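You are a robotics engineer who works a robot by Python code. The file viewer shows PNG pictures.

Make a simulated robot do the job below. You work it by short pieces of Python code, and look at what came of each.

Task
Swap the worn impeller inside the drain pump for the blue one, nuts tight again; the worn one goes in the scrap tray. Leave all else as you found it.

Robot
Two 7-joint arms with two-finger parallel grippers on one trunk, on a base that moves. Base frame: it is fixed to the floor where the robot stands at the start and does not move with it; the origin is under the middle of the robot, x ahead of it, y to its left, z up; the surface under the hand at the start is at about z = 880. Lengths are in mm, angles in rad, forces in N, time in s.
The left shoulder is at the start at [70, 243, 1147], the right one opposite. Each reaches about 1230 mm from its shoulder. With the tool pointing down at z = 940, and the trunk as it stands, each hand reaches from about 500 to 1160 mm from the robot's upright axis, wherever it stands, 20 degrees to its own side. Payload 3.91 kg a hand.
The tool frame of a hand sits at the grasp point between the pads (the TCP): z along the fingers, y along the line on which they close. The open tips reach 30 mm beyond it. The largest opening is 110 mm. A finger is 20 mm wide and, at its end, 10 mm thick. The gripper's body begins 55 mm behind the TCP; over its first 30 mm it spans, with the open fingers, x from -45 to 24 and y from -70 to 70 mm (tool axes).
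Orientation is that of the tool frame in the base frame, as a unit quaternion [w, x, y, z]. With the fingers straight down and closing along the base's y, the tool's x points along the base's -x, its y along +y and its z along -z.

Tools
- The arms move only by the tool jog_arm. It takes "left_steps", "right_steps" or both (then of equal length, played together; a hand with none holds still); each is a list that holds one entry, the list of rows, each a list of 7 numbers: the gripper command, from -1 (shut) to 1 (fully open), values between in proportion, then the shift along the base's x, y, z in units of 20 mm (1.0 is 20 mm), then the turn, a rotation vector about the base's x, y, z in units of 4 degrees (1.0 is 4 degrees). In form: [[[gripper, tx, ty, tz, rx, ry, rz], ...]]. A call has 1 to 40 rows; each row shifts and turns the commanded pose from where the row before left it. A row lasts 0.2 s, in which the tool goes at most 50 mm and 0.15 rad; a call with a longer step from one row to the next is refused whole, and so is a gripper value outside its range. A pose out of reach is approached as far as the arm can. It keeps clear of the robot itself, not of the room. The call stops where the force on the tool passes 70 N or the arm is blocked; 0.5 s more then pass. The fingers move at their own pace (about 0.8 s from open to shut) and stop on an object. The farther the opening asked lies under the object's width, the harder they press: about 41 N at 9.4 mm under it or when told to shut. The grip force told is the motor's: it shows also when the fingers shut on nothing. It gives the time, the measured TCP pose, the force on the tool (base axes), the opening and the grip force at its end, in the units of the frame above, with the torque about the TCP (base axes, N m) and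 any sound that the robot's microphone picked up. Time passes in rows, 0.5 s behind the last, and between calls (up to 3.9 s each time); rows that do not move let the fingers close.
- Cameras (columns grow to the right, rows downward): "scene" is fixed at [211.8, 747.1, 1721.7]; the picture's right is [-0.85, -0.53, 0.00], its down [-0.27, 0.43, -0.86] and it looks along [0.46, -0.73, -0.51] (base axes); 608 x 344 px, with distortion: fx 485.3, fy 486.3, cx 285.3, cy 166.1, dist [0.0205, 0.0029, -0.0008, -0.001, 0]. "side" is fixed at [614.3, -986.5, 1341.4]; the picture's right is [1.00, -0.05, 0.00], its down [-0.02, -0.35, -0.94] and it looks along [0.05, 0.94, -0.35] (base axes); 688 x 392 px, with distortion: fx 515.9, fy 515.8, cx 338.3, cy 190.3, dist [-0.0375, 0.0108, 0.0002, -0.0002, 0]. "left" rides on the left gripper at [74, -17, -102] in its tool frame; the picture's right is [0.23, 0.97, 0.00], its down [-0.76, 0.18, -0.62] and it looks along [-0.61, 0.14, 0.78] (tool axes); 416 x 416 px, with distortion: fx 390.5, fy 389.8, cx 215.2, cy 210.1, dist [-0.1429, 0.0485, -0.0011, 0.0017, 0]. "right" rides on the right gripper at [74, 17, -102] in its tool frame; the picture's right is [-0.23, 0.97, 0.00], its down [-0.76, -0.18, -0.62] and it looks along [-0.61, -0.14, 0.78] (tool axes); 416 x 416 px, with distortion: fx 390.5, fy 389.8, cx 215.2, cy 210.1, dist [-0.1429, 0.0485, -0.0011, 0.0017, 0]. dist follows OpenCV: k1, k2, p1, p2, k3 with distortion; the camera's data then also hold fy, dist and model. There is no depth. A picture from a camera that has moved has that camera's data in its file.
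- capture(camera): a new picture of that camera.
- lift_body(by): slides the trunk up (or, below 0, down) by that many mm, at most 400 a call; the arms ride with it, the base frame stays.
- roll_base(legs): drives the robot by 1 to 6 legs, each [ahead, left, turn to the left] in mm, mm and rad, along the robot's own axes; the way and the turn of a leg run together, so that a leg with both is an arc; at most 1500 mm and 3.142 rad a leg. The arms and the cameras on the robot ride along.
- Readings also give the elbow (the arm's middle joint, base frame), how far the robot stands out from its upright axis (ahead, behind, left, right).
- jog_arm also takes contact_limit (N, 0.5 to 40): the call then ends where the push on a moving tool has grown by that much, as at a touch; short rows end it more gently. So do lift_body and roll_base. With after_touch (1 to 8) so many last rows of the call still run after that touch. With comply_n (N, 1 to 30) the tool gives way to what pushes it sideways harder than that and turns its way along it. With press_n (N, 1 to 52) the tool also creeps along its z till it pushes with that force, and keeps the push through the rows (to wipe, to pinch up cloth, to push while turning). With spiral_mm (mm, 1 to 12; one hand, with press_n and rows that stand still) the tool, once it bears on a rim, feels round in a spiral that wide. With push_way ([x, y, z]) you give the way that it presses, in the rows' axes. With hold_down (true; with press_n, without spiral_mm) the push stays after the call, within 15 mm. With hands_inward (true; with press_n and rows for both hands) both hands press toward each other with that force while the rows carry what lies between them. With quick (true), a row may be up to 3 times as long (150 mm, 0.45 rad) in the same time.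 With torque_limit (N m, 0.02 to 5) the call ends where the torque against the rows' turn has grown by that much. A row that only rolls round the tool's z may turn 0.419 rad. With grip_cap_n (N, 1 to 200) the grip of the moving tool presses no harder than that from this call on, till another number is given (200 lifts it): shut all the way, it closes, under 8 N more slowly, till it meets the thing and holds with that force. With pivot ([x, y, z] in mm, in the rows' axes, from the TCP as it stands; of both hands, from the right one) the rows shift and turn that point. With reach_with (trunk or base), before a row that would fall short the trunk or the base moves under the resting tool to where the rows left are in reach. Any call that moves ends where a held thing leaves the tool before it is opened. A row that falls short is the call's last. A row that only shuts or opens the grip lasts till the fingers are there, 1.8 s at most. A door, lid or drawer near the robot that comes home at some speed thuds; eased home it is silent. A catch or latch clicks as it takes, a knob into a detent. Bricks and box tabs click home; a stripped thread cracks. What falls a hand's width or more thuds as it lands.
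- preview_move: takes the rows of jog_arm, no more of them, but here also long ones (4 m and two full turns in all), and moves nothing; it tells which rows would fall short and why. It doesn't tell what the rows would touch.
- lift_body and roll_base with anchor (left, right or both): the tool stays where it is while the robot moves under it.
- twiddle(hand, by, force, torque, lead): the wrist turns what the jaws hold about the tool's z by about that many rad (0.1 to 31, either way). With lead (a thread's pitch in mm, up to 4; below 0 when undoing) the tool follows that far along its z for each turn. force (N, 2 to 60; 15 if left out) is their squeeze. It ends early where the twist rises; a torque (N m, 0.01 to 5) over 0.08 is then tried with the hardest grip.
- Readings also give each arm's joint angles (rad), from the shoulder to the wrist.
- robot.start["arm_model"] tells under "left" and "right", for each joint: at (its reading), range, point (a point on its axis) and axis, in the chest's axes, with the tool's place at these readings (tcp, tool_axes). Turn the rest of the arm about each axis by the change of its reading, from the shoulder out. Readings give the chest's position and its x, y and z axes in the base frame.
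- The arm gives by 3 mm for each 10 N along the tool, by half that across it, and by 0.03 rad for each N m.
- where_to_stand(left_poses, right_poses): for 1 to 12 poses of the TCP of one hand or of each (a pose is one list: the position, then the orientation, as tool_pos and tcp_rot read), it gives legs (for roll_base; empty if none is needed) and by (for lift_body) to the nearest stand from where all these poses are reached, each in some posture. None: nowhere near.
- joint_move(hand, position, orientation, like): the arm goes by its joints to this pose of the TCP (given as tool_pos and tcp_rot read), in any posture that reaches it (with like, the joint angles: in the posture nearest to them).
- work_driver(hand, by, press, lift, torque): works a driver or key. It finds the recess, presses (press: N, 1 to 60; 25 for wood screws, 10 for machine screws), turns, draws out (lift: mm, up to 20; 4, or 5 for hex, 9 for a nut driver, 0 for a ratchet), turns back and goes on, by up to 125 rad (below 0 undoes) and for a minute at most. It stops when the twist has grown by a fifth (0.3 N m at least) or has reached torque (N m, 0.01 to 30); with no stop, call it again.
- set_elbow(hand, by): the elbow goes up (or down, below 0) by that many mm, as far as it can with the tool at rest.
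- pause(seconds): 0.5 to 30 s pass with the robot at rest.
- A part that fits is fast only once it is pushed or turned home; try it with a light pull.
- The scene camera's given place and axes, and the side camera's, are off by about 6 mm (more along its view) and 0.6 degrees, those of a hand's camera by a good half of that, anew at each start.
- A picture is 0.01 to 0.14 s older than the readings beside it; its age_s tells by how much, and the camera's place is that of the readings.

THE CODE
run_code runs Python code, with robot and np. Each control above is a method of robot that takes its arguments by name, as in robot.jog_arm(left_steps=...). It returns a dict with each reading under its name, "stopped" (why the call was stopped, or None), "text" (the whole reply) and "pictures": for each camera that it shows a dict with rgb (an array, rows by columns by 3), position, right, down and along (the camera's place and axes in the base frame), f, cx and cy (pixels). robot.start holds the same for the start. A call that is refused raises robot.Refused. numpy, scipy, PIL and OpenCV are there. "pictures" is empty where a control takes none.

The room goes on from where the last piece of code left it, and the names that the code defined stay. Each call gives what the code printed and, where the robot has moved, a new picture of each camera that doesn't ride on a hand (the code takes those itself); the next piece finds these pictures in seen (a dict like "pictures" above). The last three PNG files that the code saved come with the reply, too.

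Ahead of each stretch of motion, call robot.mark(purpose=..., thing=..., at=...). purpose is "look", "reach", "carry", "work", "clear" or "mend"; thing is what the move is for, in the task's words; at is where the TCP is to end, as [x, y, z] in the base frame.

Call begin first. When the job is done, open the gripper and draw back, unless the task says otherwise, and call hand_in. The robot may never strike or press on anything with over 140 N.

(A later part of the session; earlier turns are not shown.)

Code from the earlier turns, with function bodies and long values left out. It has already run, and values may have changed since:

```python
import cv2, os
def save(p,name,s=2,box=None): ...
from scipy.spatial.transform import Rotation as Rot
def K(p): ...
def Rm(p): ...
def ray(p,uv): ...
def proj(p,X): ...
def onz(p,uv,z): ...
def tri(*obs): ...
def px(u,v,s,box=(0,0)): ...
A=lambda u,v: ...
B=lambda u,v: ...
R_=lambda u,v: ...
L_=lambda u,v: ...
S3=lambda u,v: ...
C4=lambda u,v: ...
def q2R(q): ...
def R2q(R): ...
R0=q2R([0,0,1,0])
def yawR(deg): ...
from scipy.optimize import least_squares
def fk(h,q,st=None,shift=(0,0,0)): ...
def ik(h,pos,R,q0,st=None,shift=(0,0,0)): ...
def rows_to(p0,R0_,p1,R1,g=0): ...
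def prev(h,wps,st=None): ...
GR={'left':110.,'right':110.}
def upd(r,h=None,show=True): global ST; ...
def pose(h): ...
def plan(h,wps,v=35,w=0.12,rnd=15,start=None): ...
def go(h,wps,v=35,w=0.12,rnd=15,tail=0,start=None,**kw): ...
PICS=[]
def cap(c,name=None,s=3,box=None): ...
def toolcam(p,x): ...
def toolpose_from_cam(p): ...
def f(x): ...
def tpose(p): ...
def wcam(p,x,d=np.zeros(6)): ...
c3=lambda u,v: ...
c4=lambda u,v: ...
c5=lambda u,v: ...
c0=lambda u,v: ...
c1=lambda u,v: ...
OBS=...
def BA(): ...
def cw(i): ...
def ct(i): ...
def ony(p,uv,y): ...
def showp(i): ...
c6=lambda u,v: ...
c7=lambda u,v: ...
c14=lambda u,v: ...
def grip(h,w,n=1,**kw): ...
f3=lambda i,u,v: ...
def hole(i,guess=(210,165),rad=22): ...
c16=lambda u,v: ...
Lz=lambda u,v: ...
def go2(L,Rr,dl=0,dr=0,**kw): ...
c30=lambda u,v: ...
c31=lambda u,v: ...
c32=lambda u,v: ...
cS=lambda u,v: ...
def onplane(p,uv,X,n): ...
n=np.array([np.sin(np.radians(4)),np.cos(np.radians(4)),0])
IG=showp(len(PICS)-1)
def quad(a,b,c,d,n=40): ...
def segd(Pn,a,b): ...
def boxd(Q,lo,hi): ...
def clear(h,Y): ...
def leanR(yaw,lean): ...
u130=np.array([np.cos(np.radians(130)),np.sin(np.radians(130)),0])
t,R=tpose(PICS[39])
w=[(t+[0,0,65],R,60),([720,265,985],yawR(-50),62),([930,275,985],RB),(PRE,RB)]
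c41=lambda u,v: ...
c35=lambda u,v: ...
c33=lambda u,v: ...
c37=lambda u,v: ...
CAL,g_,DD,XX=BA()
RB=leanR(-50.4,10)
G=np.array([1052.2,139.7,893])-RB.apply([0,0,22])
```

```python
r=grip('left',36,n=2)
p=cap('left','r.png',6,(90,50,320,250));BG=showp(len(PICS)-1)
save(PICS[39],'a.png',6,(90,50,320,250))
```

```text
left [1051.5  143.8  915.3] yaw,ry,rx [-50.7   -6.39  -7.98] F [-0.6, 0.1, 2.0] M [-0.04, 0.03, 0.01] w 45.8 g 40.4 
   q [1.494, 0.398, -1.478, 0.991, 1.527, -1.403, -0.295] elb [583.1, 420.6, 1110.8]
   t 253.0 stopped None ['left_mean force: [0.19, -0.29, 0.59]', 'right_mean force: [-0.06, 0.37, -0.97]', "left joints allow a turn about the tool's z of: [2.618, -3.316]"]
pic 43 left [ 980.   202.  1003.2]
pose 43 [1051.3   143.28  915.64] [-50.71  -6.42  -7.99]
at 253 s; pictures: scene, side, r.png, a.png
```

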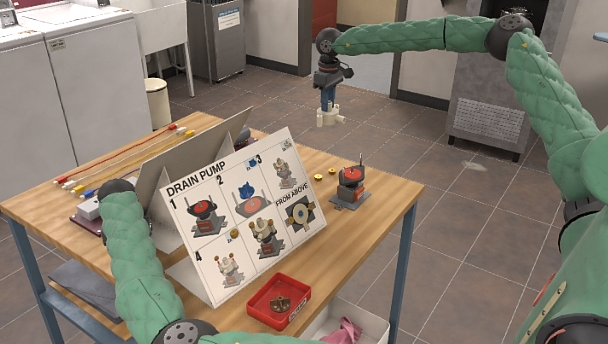

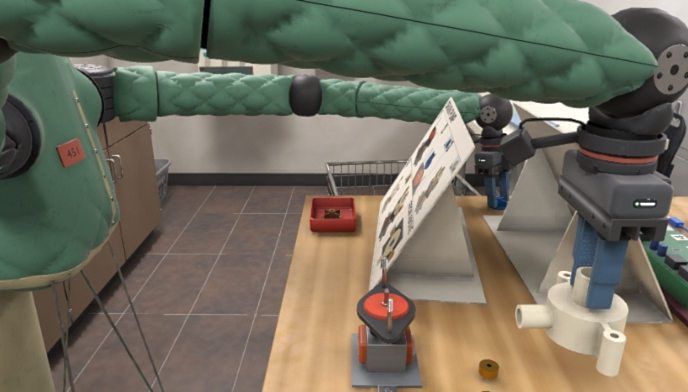

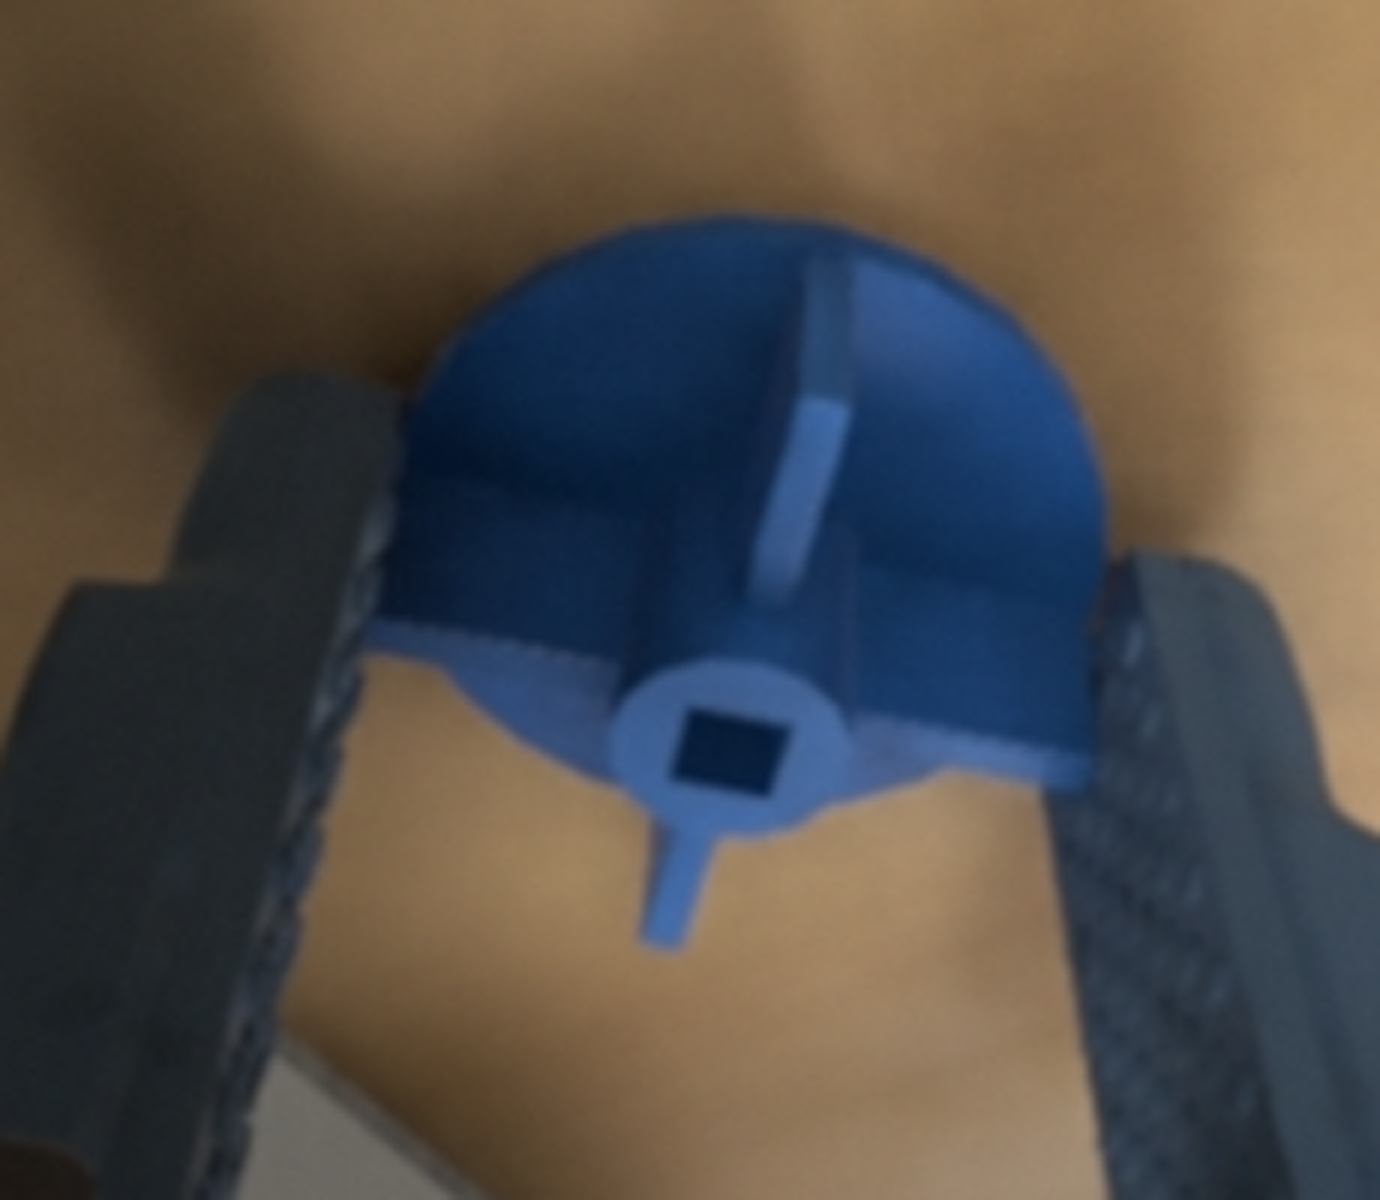

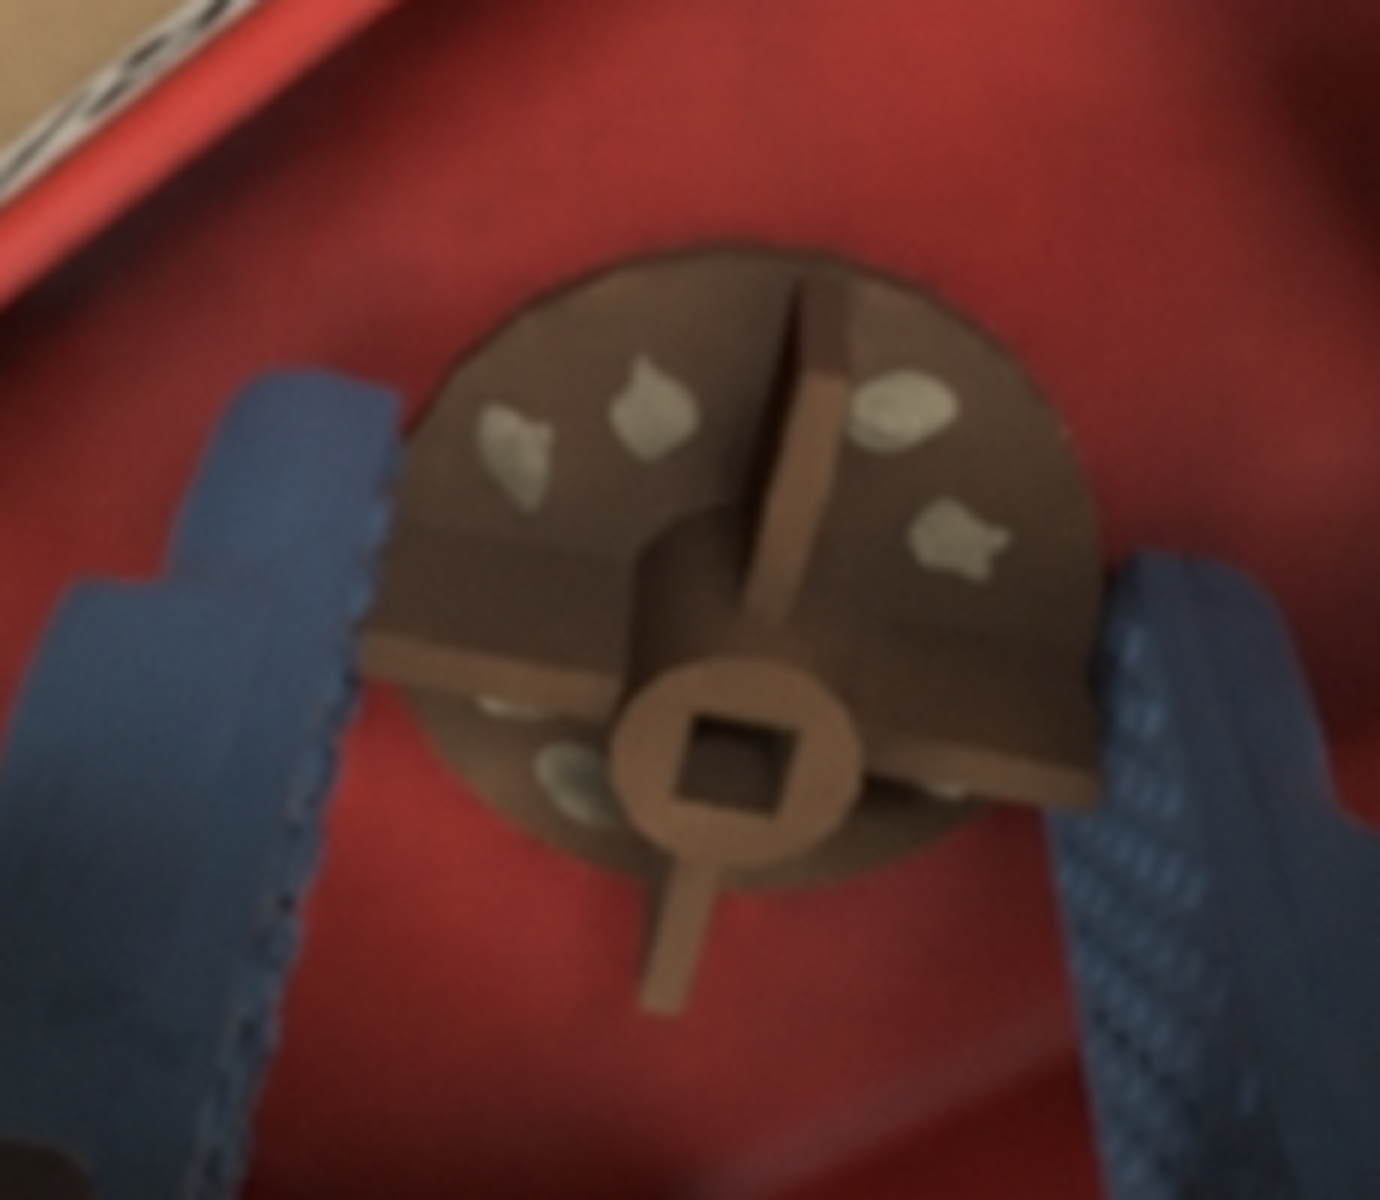

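```python
z6=lambda u,v:px(u,v,6,(90,50))
def fitobj(c,pts,x0,prior=None):
    def f(x):
        R=Rot.from_rotvec(x[3:]);r=np.concatenate([proj(c,x[:3]+R.apply(m))-uv for m,uv in pts])/0.4
        if prior is not None: r=np.r_[r,(R*prior[0].inv()).as_rotvec()/prior[1]]
        return r
    s=least_squares(f,x0,x_scale='jac');return s.x[:3],Rot.from_rotvec(s.x[3:]),s.fun
rv=23.2
worn=[((0,0,0),z6(736,764)),((0,-rv,4.7),z6(361,653)),((0,rv,4.7),z6(1097,792)),((-rv,0,4.7),z6(661,1015)),((rv,0,4.7),z6(826,374)),((rv,0,20.3),z6(826,283)),
      ((3.15,-3.15,0),z6(694,712)),((3.15,3.15,0),z6(801,732)),((-3.15,3.15,0),z6(777,817)),((-3.15,-3.15,0),z6(673,797))]
blue=[((0,0,0),z6(730,751)),((0,-rv,4.7),z6(365,634)),((0,rv,4.7),z6(1093,774)),((-rv,0,4.7),z6(661,949)),((rv,0,4.7),z6(826,399)),((rv,0,20.3),z6(829,255)),
      ((3.15,-3.15,0),z6(688,705)),((3.15,3.15,0),z6(795,724)),((-3.15,3.15,0),z6(770,799)),((-3.15,-3.15,0),z6(667,779))]
tw,Rw,res=fitobj(ct(39),worn,[0,0,10,0,0,0]);print(tw,np.degrees(Rw.as_rotvec()),res)
tb,Rb,res=fitobj(ct(43),blue,[0,0,10,0,0.17,0]);print(tb,np.degrees(Rb.as_rotvec()),res)
Rpri=BG[1].inv()*yawR(-50.4);print('from table',np.degrees(Rpri.as_rotvec()))
tb,Rb,res=fitobj(ct(43),blue,[0,0,10,0,0.17,0],(Rpri,0.004));print(tb,np.degrees(Rb.as_rotvec()),res)
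RS=yawR(-94.05)*Rb.inv();SEAT=XX['hub']-RS.apply(tb);print(SEAT)
t,R=BG
w=[(t+u130*6+[0,0,22],R),(t+u130*35+[0,0,50],R),([935,270,1000],R),([760,250,1040],R),([680,110,1070],leanR(-60,10)),([665,-230,1090],leanR(-85,10)),(SEAT+[0,0,82],RS),(SEAT+[0,0,31],RS)]
rows,_,Y=plan('left',w,v=36,rnd=16,start=BG);print(len(rows),robot.preview_move(left_steps=[rows])['text'])
clear('left',Y)
```

```text
[-1.    0.18 11.96] [-0.68 -2.31 -0.49] [ 0.07  0.1   0.62 -0.65  0.46  1.63  0.48  0.24  0.36  1.19 -1.86 -1.16  0.61 -1.01 -0.55 -0.79 -0.57  0.13  0.37  0.32]
[-2.07  0.07 14.65] [-0.11  8.64 -0.21] [ 0.33  1.04  0.04 -1.14 -1.59 -0.14  0.41 -0.07 -0.55 -0.84 -0.   -0.75  1.14  0.28 -0.76  0.74 -0.24  0.27  1.25  0.66]
from table [-0.12 10.24  0.14]
[-1.91  0.02 14.31] [-0.05  9.84 -0.13] [ 0.18  1.37 -0.46 -1.55 -1.27 -0.19  0.27 -2.17 -0.25  0.61  0.74 -1.7   0.95  0.86 -0.84  1.37 -0.38  0.34  1.03  0.69  0.2  -1.75 -1.18]
[ 706.44 -406.51 1008.73]
35 every row is in reach
[1051.  143.  916.] el [ 588.  405. 1106.] fore 41 body 56 cam 82 [ 1.49  0.37 -1.48  0.94  1.53 -1.4  -0.32]
[1050.  145.  922.] el [ 588.  408. 1109.] fore 41 body 56 cam 80 [ 1.49  0.38 -1.48  0.95  1.53 -1.41 -0.31]
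[1045.  151.  938.] el [ 585.  419. 1116.] fore 42 body 58 cam 73 [ 1.51  0.4  -1.48  0.98  1.54 -1.43 -0.3 ]
[1031.  167.  959.] el [ 576.  442. 1126.] fore 49 body 67 cam 65 [ 1.52  0.44 -1.47  1.05  1.54 -1.45 -0.28]
[1010.  190.  972.] el [ 562.  476. 1130.] fore 61 body 55 cam 71 [ 1.53  0.51 -1.46  1.14  1.55 -1.46 -0.26]
[987. 215. 981.] el [ 545.  510. 1133.] fore 72 body 47 cam 86 [ 1.54  0.58 -1.46  1.23  1.55 -1.47 -0.24]
[963. 240. 990.] el [ 526.  541. 1136.] fore 91 body 52 cam 102 [ 1.54  0.65 -1.46  1.31  1.56 -1.48 -0.22]
[939. 262. 998.] el [ 506.  569. 1138.] fore 113 body 64 cam 123 [ 1.54  0.71 -1.45  1.39  1.57 -1.49 -0.2 ]
[ 908.  267. 1006.] el [ 488.  591. 1141.] fore 123 body 57 cam 133 [ 1.55  0.77 -1.45  1.48  1.57 -1.5  -0.16]
[ 875.  263. 1014.] el [ 472.  609. 1144.] fore 132 body 43 cam 142 [ 1.55  0.81 -1.44  1.58  1.58 -1.51 -0.1 ]
[ 841.  259. 1022.] el [ 457.  625. 1146.] fore 147 body 48 cam 158 [ 1.56  0.85 -1.44  1.68  1.59 -1.52 -0.05]
[ 807.  255. 1029.] el [ 442.  640. 1149.] fore 167 body 68 cam 178 [ 1.57  0.89 -1.43  1.77  1.59 -1.53  0.  ]
[ 773.  250. 1037.] el [ 429.  652. 1152.] fore 188 body 87 cam 197 [ 1.57  0.92 -1.42  1.85  1.6  -1.53  0.06]
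[ 749.  231. 1044.] el [ 429.  651. 1155.] fore 197 body 90 cam 201 [ 1.58  0.92 -1.42  1.91  1.61 -1.54  0.09]
[ 732.  201. 1050.] el [ 441.  641. 1159.] fore 201 body 79 cam 199 [ 1.59  0.89 -1.42  1.95  1.62 -1.55  0.13]
[ 715.  171. 1057.] el [ 453.  629. 1163.] fore 208 body 70 cam 201 [ 1.6   0.86 -1.41  1.98  1.63 -1.55  0.16]
[ 698.  141. 1063.] el [ 467.  614. 1167.] fore 220 body 78 cam 209 [ 1.61  0.82 -1.41  2.01  1.64 -1.56  0.19]
[ 683.  110. 1069.] el [ 483.  597. 1171.] fore 230 body 88 cam 219 [ 1.62  0.78 -1.41  2.03  1.65 -1.56  0.21]
[ 679.   76. 1072.] el [ 503.  572. 1174.] fore 229 body 87 cam 218 [ 1.62  0.72 -1.41  2.02  1.65 -1.56  0.22]
[ 677.   41. 1074.] el [ 522.  544. 1177.] fore 225 body 84 cam 213 [ 1.63  0.66 -1.41  2.    1.65 -1.56  0.22]
[ 675.    6. 1076.] el [ 540.  515. 1180.] fore 221 body 80 cam 208 [ 1.63  0.59 -1.41  1.98  1.65 -1.56  0.21]
[ 674.  -29. 1078.] el [ 557.  485. 1183.] fore 217 body 77 cam 204 [ 1.64  0.53 -1.41  1.95  1.66 -1.56  0.2 ]
[ 672.  -64. 1080.] el [ 571.  453. 1185.] fore 213 body 74 cam 199 [ 1.64  0.47 -1.41  1.91  1.66 -1.56  0.19]
[ 671.  -99. 1082.] el [ 583.  421. 1188.] fore 209 body 71 cam 194 [ 1.64  0.4  -1.42  1.87  1.66 -1.55  0.17]
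[ 669. -134. 1084.] el [ 593.  388. 1191.] fore 205 body 68 cam 190 [ 1.65  0.34 -1.42  1.83  1.66 -1.55  0.14]
[ 668. -169. 1086.] el [ 601.  354. 1193.] fore 201 body 65 cam 185 [ 1.65  0.27 -1.42  1.78  1.66 -1.55  0.12]
[ 666. -204. 1088.] el [ 607.  320. 1195.] fore 197 body 63 cam 180 [ 1.65  0.21 -1.42  1.73  1.66 -1.55  0.08]
[ 668. -238. 1090.] el [ 611.  286. 1197.] fore 190 body 57 cam 173 [ 1.66  0.15 -1.42  1.67  1.66 -1.55  0.05]
[ 675. -273. 1090.] el [ 612.  251. 1198.] fore 179 body 50 cam 160 [ 1.66  0.08 -1.42  1.59  1.66 -1.55 -0.  ]
[ 683. -307. 1090.] el [ 612.  215. 1199.] fore 169 body 46 cam 147 [ 1.66  0.02 -1.43  1.51  1.66 -1.55 -0.05]
[ 691. -341. 1090.] el [ 608.  179. 1201.] fore 163 body 65 cam 136 [ 1.66 -0.05 -1.43  1.42  1.66 -1.55 -0.11]
[ 699. -375. 1090.] el [ 603.  143. 1202.] fore 158 body 93 cam 122 [ 1.67 -0.12 -1.43  1.32  1.66 -1.55 -0.17]
[ 705. -402. 1083.] el [ 597.  114. 1198.] fore 152 body 114 cam 108 [ 1.66 -0.17 -1.44  1.24  1.65 -1.54 -0.22]
[ 706. -406. 1062.] el [ 597.  110. 1187.] fore 141 body 114 cam 97 [ 1.64 -0.18 -1.45  1.23  1.64 -1.53 -0.22]
[ 706. -406. 1046.] el [ 598.  111. 1179.] fore 134 body 112 cam 89 [ 1.63 -0.18 -1.47  1.24  1.63 -1.51 -0.22]
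[ 706. -407. 1040.] el [ 598.  111. 1175.] fore 131 body 111 cam 86 [ 1.62 -0.18 -1.47  1.24  1.62 -1.51 -0.22]
at 253 s; pictures: scene, side
```

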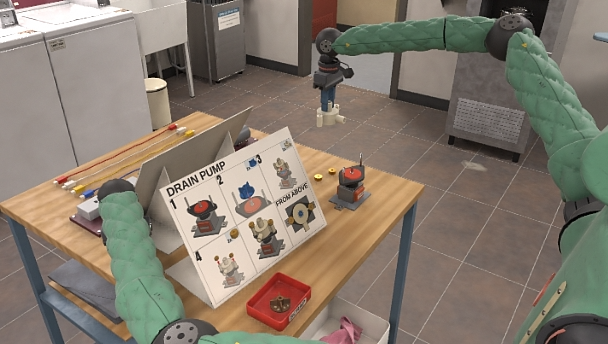

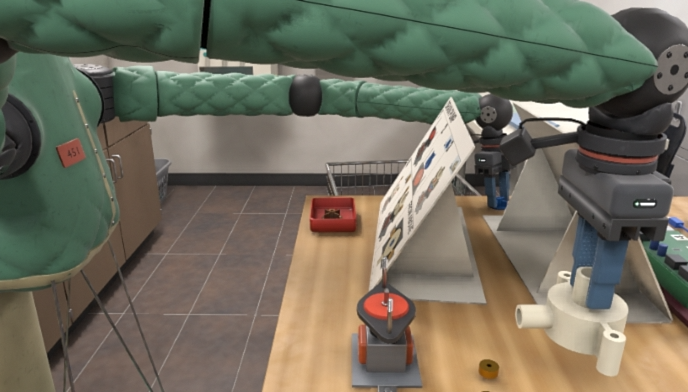

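```python
tb,Rb,res=fitobj(ct(43),blue,[0,0,10,0,0.17,0],(Rot.from_rotvec(np.radians([0,10.3,0])),0.0005));print(tb)
tw,Rw,res=fitobj(ct(39),worn,[0,0,10,0,0,0],(Rot.from_rotvec(np.radians([-0.2,0,0])),0.0005));print(tw,IG[0]+IG[1].apply(tw),XX['hub'])
RS=yawR(-94.05)*Rb.inv();SEAT=XX['hub']-RS.apply(tb);print(SEAT)
w[-2]=(SEAT+[0,0,82],RS);w[-1]=(SEAT+[0,0,31],RS)
robot.mark(purpose='carry',thing='blue impeller onto the pump shaft',at=[float(a) for a in SEAT])
r=go('left',w,v=36,rnd=16,start=BG)
p=cap('left','r.png',4,(80,0,350,290));showp(len(PICS)-1)
ps=cap('side','c.png',12,(350,250,420,340))
```

```text
[-1.85 -0.01 14.18]
[-0.91  0.14 11.61] [ 705.57 -411.07  994.14] [ 706.14 -410.83  994.95]
[ 706.45 -406.49 1008.58]
left [ 705.2 -407.5 1039.8] yaw,ry,rx [-93.84   0.68 -10.53] F [-0.1, -0.6, 0.7] M [0.01, 0.0, 0.0] w 45.8 g 40.3 
   q [1.632, -0.157, -1.47, 1.288, 1.628, -1.489, -0.19] elb [596.2, 123.2, 1180.7]
   t 260.4 stopped None ["left joints allow a turn about the tool's z of: [2.793, -3.142]"]
pic 44 left [ 695.1 -317.1 1125.9]
pose 44 [ 705.67 -408.39 1039.41] [-93.85   0.6  -10.47]
pic 45 side [ 614.3 -986.5 1341.4]
at 260 s; pictures: scene, side, r.png, c.png
```

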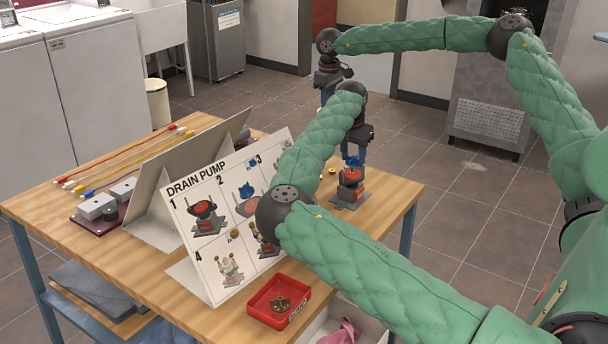

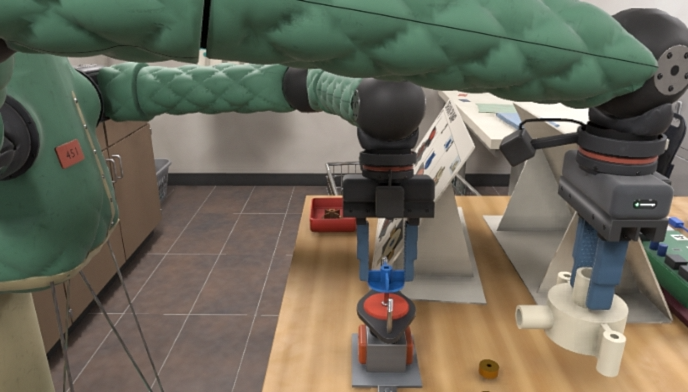

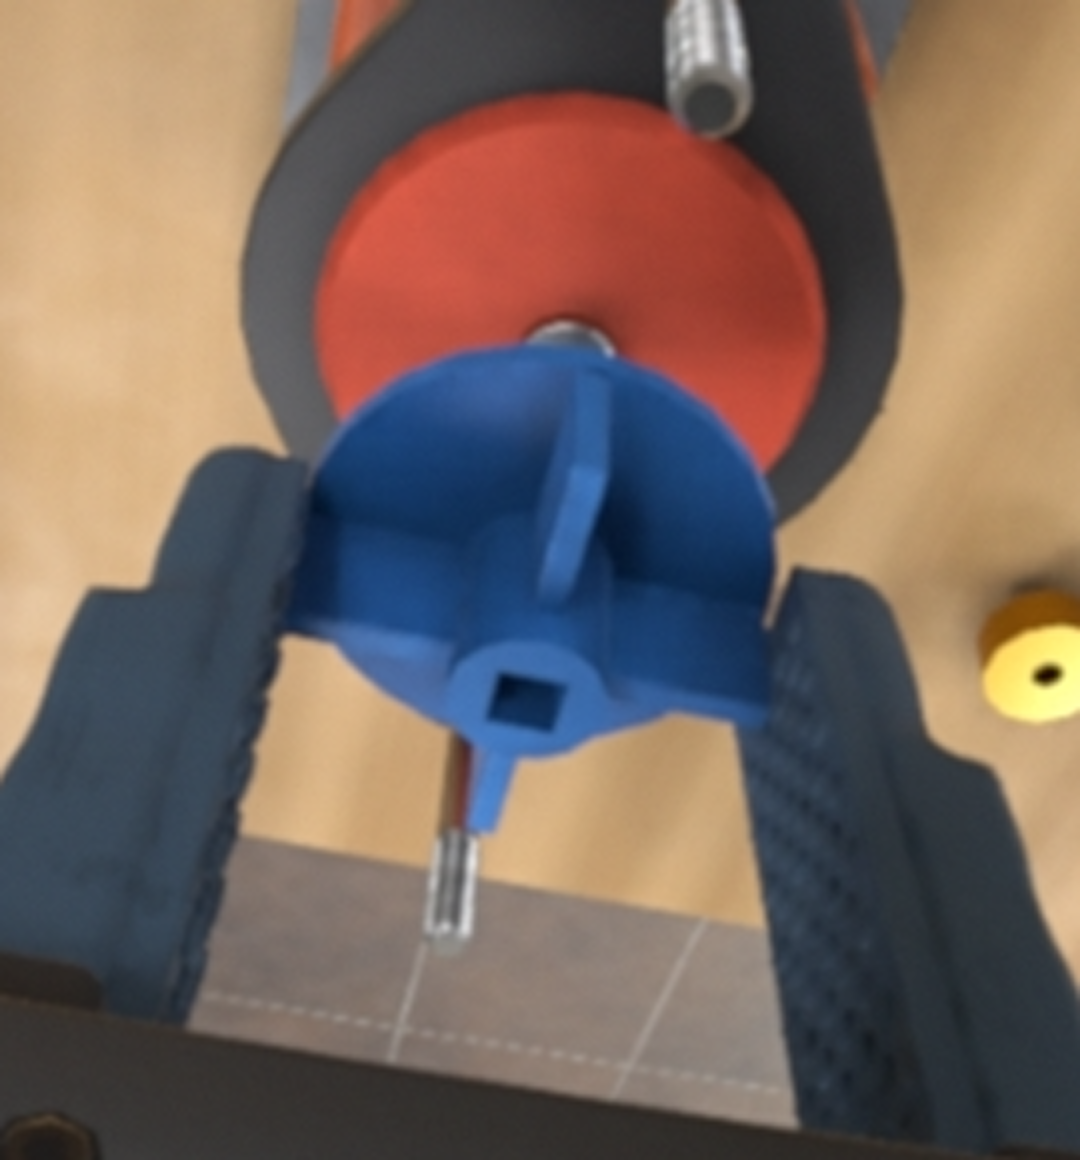

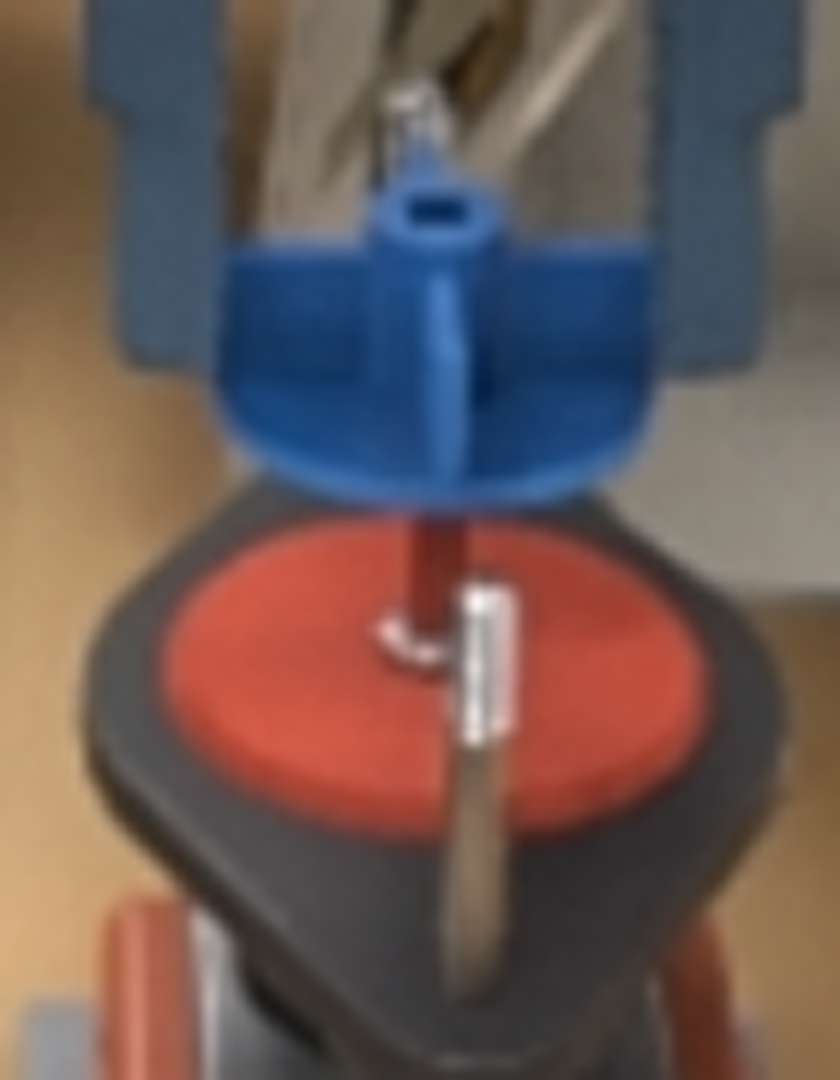

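```python
def refine(i,pts,extra=()):
    p=PICS[i];t,R=tpose(p)
    def f(d):
        c=wcam(p,CAL[p['cam']],d);r=[(proj(c,X)-uv)/0.4 for X,uv in pts]
        for ic,m,uv in extra: r.append((proj(cw(ic),t+d[:3]+(Rot.from_rotvec(d[3:])*R).apply(m))-uv)/0.3)
        return np.r_[np.concatenate(r),d[:3]/.7,d[3:]/.002]
    s=least_squares(f,np.zeros(6),x_scale='jac');print('d',s.x[:3],np.degrees(s.x[3:]),s.fun[:-6])
    return t+s.x[:3],Rot.from_rotvec(s.x[3:])*R
z4=lambda u,v:px(u,v,4,(80,0));z12=lambda u,v:px(u,v,12,(350,250))
t,R=refine(44,[(XX['studL'],z4(709,103)),(XX['studR'],z4(447,944))],[(45,tb,z12(437,211))])
hubw=t+R.apply(tb);bot=t+R.apply(tb+Rb.apply([0,0,23]));print(hubw,bot,XX['hub'],(R*Rb*R0.inv()).as_euler('zyx',degrees=True))
print('side only',onplane(cw(45),z12(437,211),hubw,n),'shaft tip',onplane(cw(40),z12(439,466),XX['hub'],n))
print(proj(ct(44),tb),z4(527,701))
```

```text
d [-0.75 -0.35 -0.47] [ 0.05  0.   -0.03] [-0.02  0.45 -0.17 -0.82  0.24  0.34]
[ 704.64 -413.12 1025.33] [ 704.67 -413.17 1002.33] [ 706.14 -410.83  994.95] [-93.92  -0.09  -0.14]
side only [ 704.54 -413.11 1025.48] shaft tip [ 705.88 -410.81  993.02]
[211.29 175.35] (211.375, 174.875)
at 260 s; pictures: none, as the robot has not moved
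```

```python
def rel(h,d,n,rv=(0,0,0),**kw):
    row=[max(-1,GR[h]/55-1)]+[float(a)/20/n for a in d]+[float(a)/4/n for a in rv]
    return upd(robot.jog_arm(**{h+'_steps':[[row]*n]},**kw),h)
r=rel('left',[1.2,2.1,-6],3,rv=(0.14,0.08,0))
p=cap('left','r.png',4,(80,0,350,290));showp(len(PICS)-1)
ps=cap('side','c.png',12,(350,250,420,340))
def track(i0,uv,i1,guess=None,rad=8,srch=12):
    s=6;g=lambda i:cv2.resize(PICS[i]['rgb'].astype(np.float32),None,fx=s,fy=s,interpolation=cv2.INTER_CUBIC)
    a,b=g(i0),g(i1);guess=uv if guess is None else guess
    u,v=[int(round((x+.5)*s-.5)) for x in uv];gu,gv=[int(round((x+.5)*s-.5)) for x in guess];r_=rad*s;S_=srch*s
    T=a[v-r_:v+r_+1,u-r_:u+r_+1];y0=max(0,gv-r_-S_);x0=max(0,gu-r_-S_)
    m=cv2.matchTemplate(b[y0:gv+r_+S_+1,x0:gu+r_+S_+1],T,cv2.TM_CCOEFF_NORMED);_,sc,_,l=cv2.minMaxLoc(m)
    out=(uv[0]+(l[0]+x0+r_-u)/s,uv[1]+(l[1]+y0+r_-v)/s);print('track',np.array(out),round(sc,3));return out
t,R=refine(46,[(XX['studL'],track(44,z4(709,103),46)),(XX['studR'],track(44,z4(447,944),46))],[(47,tb,track(45,z12(437,211),47,rad=4))])
print(t+R.apply(tb+Rb.apply([0,0,23])),XX['hub'],(R*Rb*R0.inv()).as_euler('zyx',degrees=True))
```

```text
left [ 707.4 -405.4 1033.1] yaw,ry,rx [-93.85   0.65  -9.72] F [-0.4, 0.6, 0.1] M [0.0, 0.01, 0.0] w 45.8 g 40.9 
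   q [1.628, -0.157, -1.477, 1.285, 1.625, -1.494, -0.194] elb [598.5, 124.5, 1181.1]
   t 261.3 stopped None ["left joints allow a turn about the tool's z of: [2.793, -3.142]"]
pic 46 left [ 695.6 -314.1 1120.2]
pose 46 [ 707.01 -405.29 1032.62] [-93.83   0.61  -9.7 ]
pic 47 side [ 614.3 -986.5 1341.4]
track [249.21  37.38] 0.713
track [186.21 247.62] 0.632
track [386.79 269.96] 0.947
d [-0.22 -1.68  1.02] [ 0.05 -0.01 -0.09] [ 0.42  0.9  -0.34 -0.67  1.26  0.63]
[ 706.54 -410.91  996.98] [ 706.14 -410.83  994.95] [-93.96  -0.09   0.62]
at 261 s; pictures: scene, side, r.png, c.png
```

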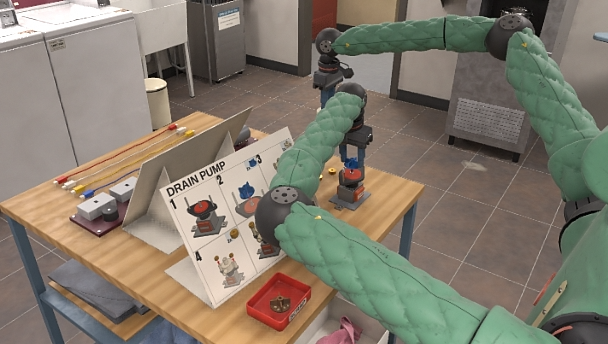

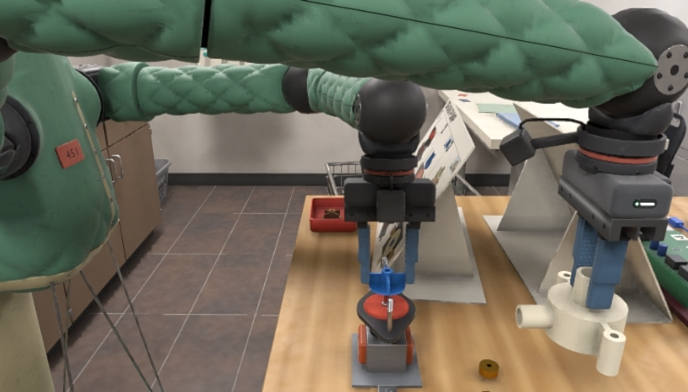

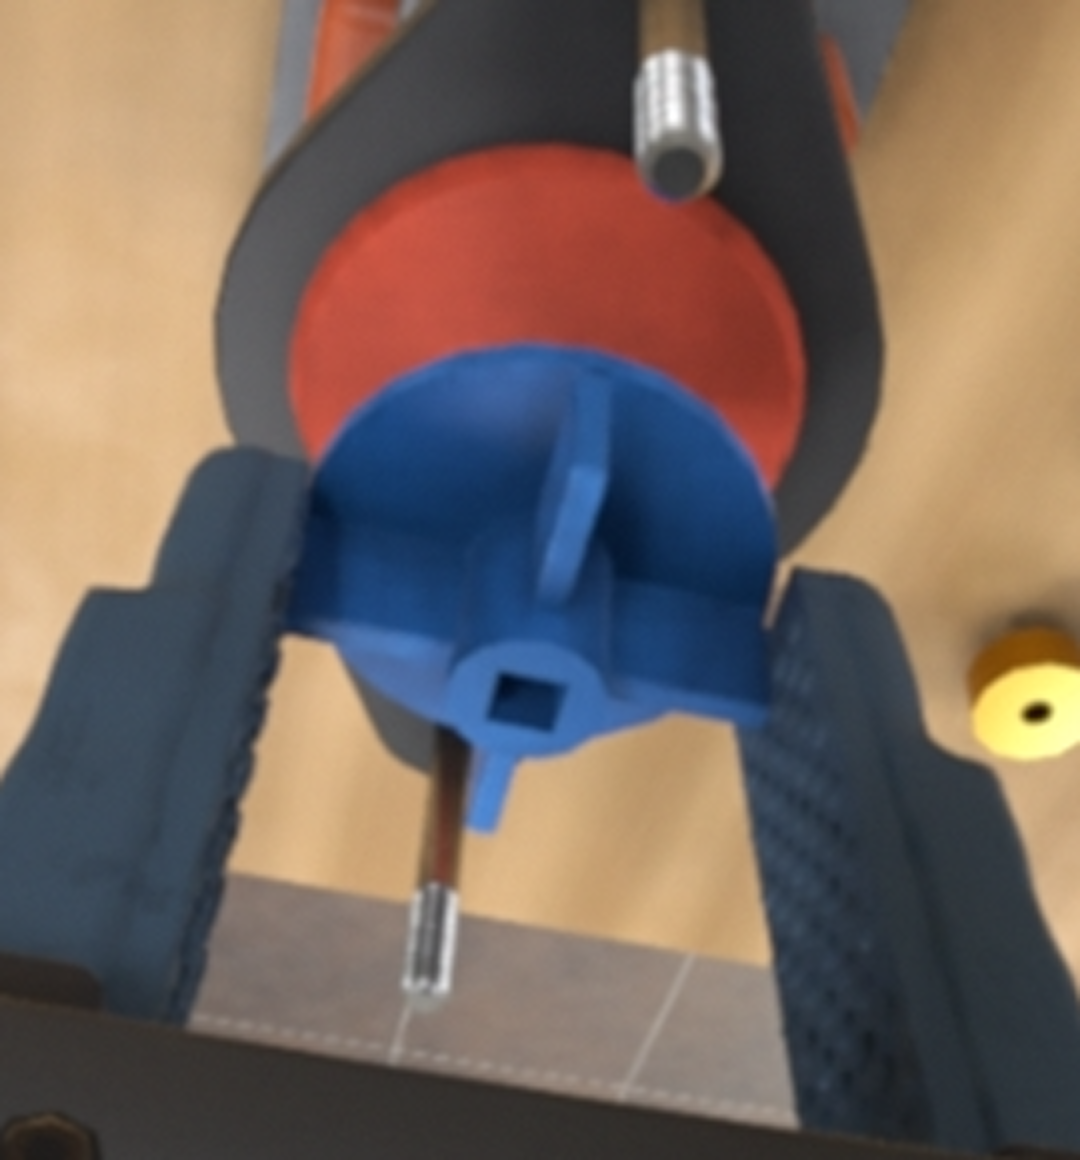

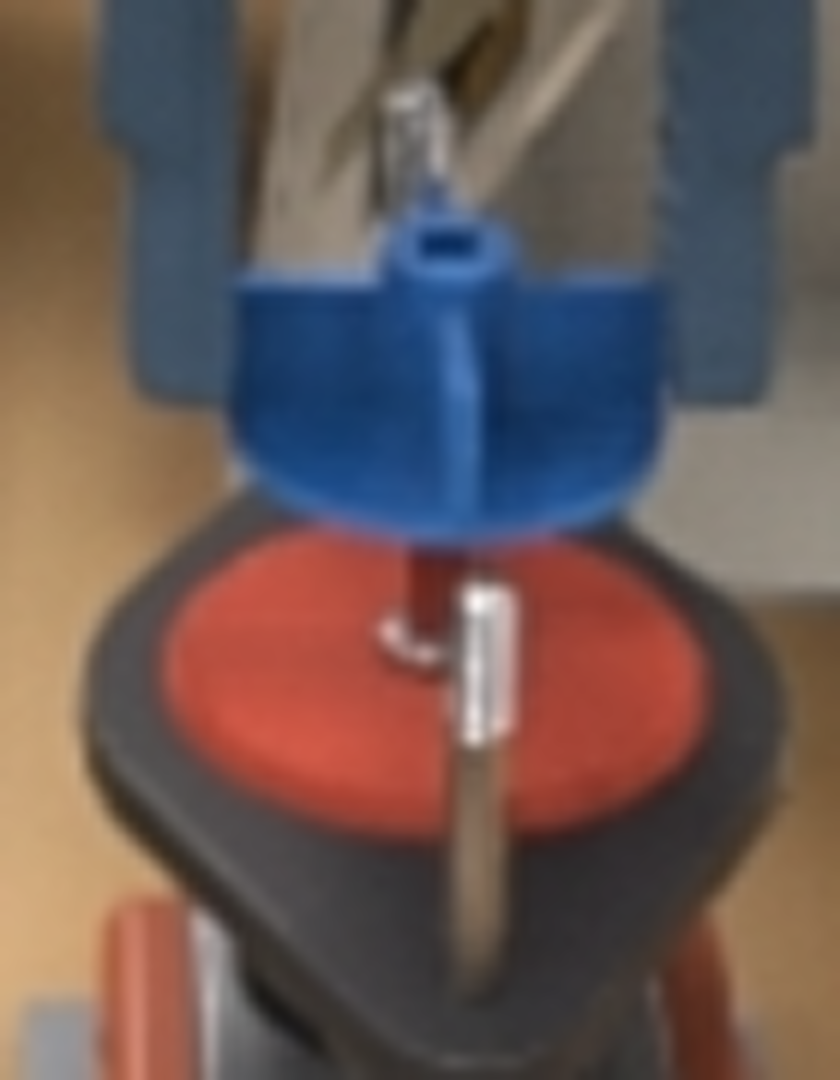

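```python
t,R=refine(46,[(XX['studL'],track(44,z4(709,103),46,z4(679,171))),(XX['studR'],track(44,z4(447,944),46,z4(424,1002)))],[(47,tb,track(45,z12(437,211),47,rad=4))])
print(t+R.apply(tb+Rb.apply([0,0,23])),t+R.apply(tb),XX['hub'],(R*Rb*R0.inv()).as_euler('zyx',degrees=True))
```

```text
track [249.04  41.54] 0.967
track [185.88 249.96] 0.928
track [386.79 269.96] 0.947
d [-0.3  -0.72  0.4 ] [ 0.07 -0.   -0.05] [ 0.14  0.71 -0.12 -0.91  0.67  0.86]
[ 706.46 -409.94  996.35] [ 706.43 -410.19 1019.35] [ 706.14 -410.83  994.95] [-93.92  -0.09   0.64]
at 261 s; pictures: none, as the robot has not moved
```

```python
robot.mark(purpose='work',thing='blue impeller: push it home on the shaft',at=[float(a) for a in SEAT])
g=GR['left']/55-1
rows=[[g,-0.3/20,-0.7/20,-1.5/20,-0.2/4,0,0]]+[[g,0,0,-0.1,0,0,0]]*13
r=upd(robot.jog_arm(left_steps=[rows],contact_limit=7),'left')
p=cap('left','r.png',4,(80,0,350,290));showp(len(PICS)-1)
ps=cap('side','c.png',12,(350,250,420,340))
```

```text
left [ 706.6 -406.7 1007.5] yaw,ry,rx [-93.83   0.84 -10.52] F [-0.3, -3.3, 0.2] M [-0.11, -0.01, 0.02] w 45.8 g 40.4 
   q [1.618, -0.15, -1.501, 1.293, 1.627, -1.457, -0.194] elb [597.8, 127.7, 1166.7]
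   t 264.9 stopped stopped in row 14 (left hand): the force on the tool changed by as much as was asked; the commanded pose now lies on the row's line, as far along as the tool got ["left joints allow a turn about the tool's z of: [2.793, -3.142]", "stopped in row 14 (left hand): the force on the tool changed by as much as was asked; the commanded pose now lies on the row's line, as far along as the tool got"]
pic 48 left [ 696.  -313.6 1095.3]
pose 48 [ 706.62 -406.29 1007.98] [-93.85   0.8  -10.49]
pic 49 side [ 614.3 -986.5 1341.4]
at 265 s; pictures: scene, side, r.png, c.png
```

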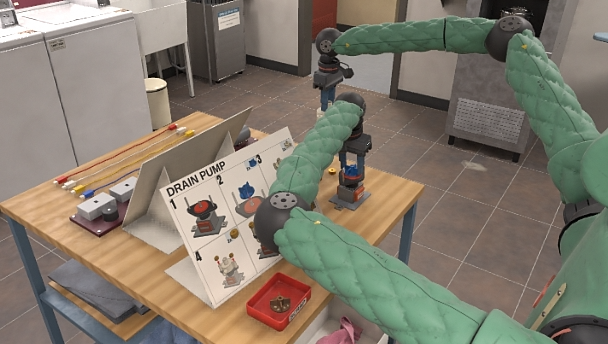

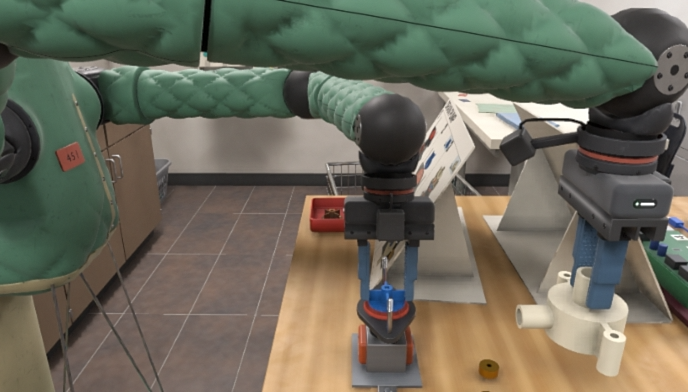

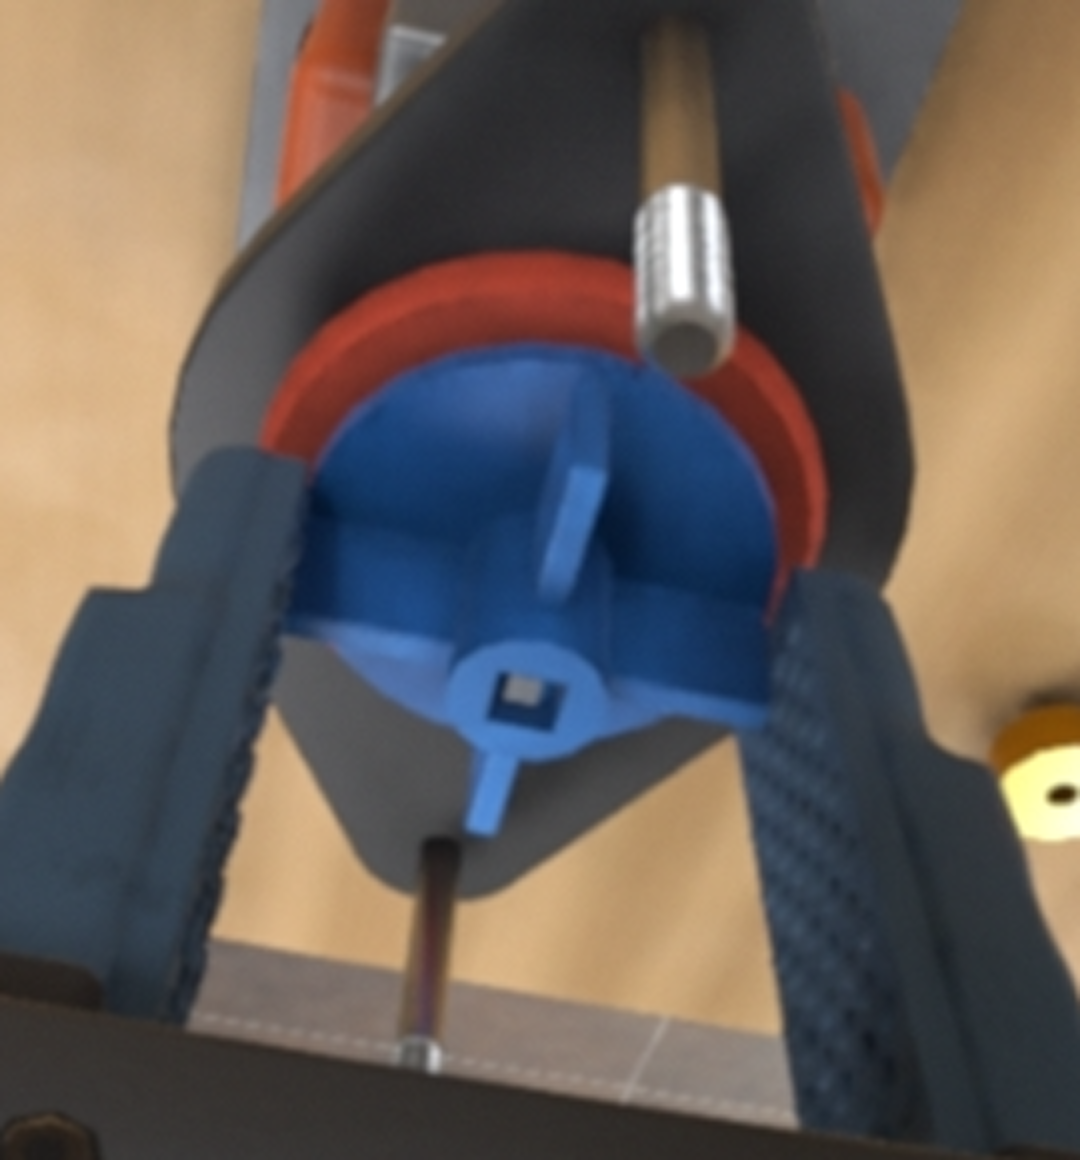

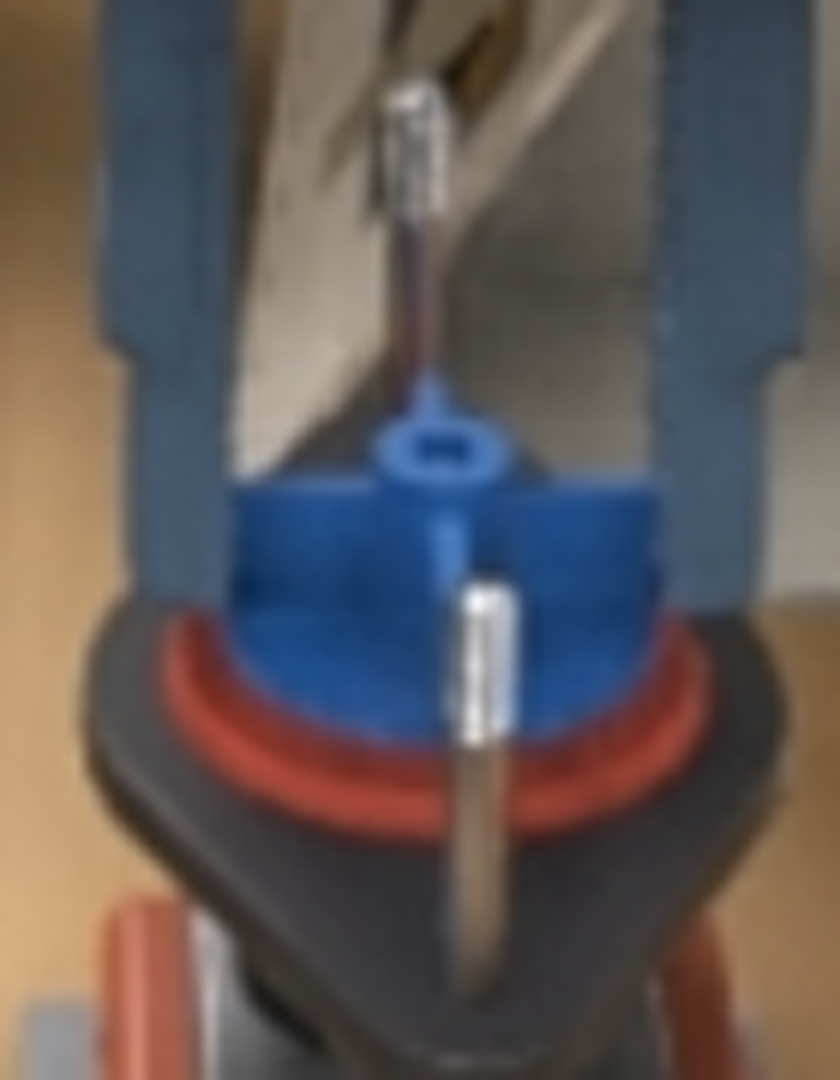

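```python
r=rel('left',[0,-0.4,-3.6],4,contact_limit=16)
p=cap('left','r.png',4,(80,0,350,290));showp(len(PICS)-1)
ps=cap('side','c.png',12,(350,250,420,340))
save(np.hstack([PICS[36]['rgb'][270:330,355:420],PICS[-1]['rgb'][270:330,355:420]]),'c.png',10)
```

```text
left [ 706.6 -406.6 1007.5] yaw,ry,rx [-93.84   0.68 -10.53] F [0.1, -3.2, 7.7] M [-0.06, 0.03, 0.02] w 45.8 g 40.0 
   q [1.618, -0.15, -1.501, 1.293, 1.627, -1.457, -0.195] elb [597.8, 127.7, 1166.7]
   t 265.8 stopped None ["left joints allow a turn about the tool's z of: [2.793, -3.142]"]
pic 50 left [ 695.9 -313.4 1095.2]
pose 50 [ 706.62 -406.19 1008.  ] [-93.86   0.69 -10.53]
pic 51 side [ 614.3 -986.5 1341.4]
at 266 s; pictures: scene, side, r.png, c.png
```

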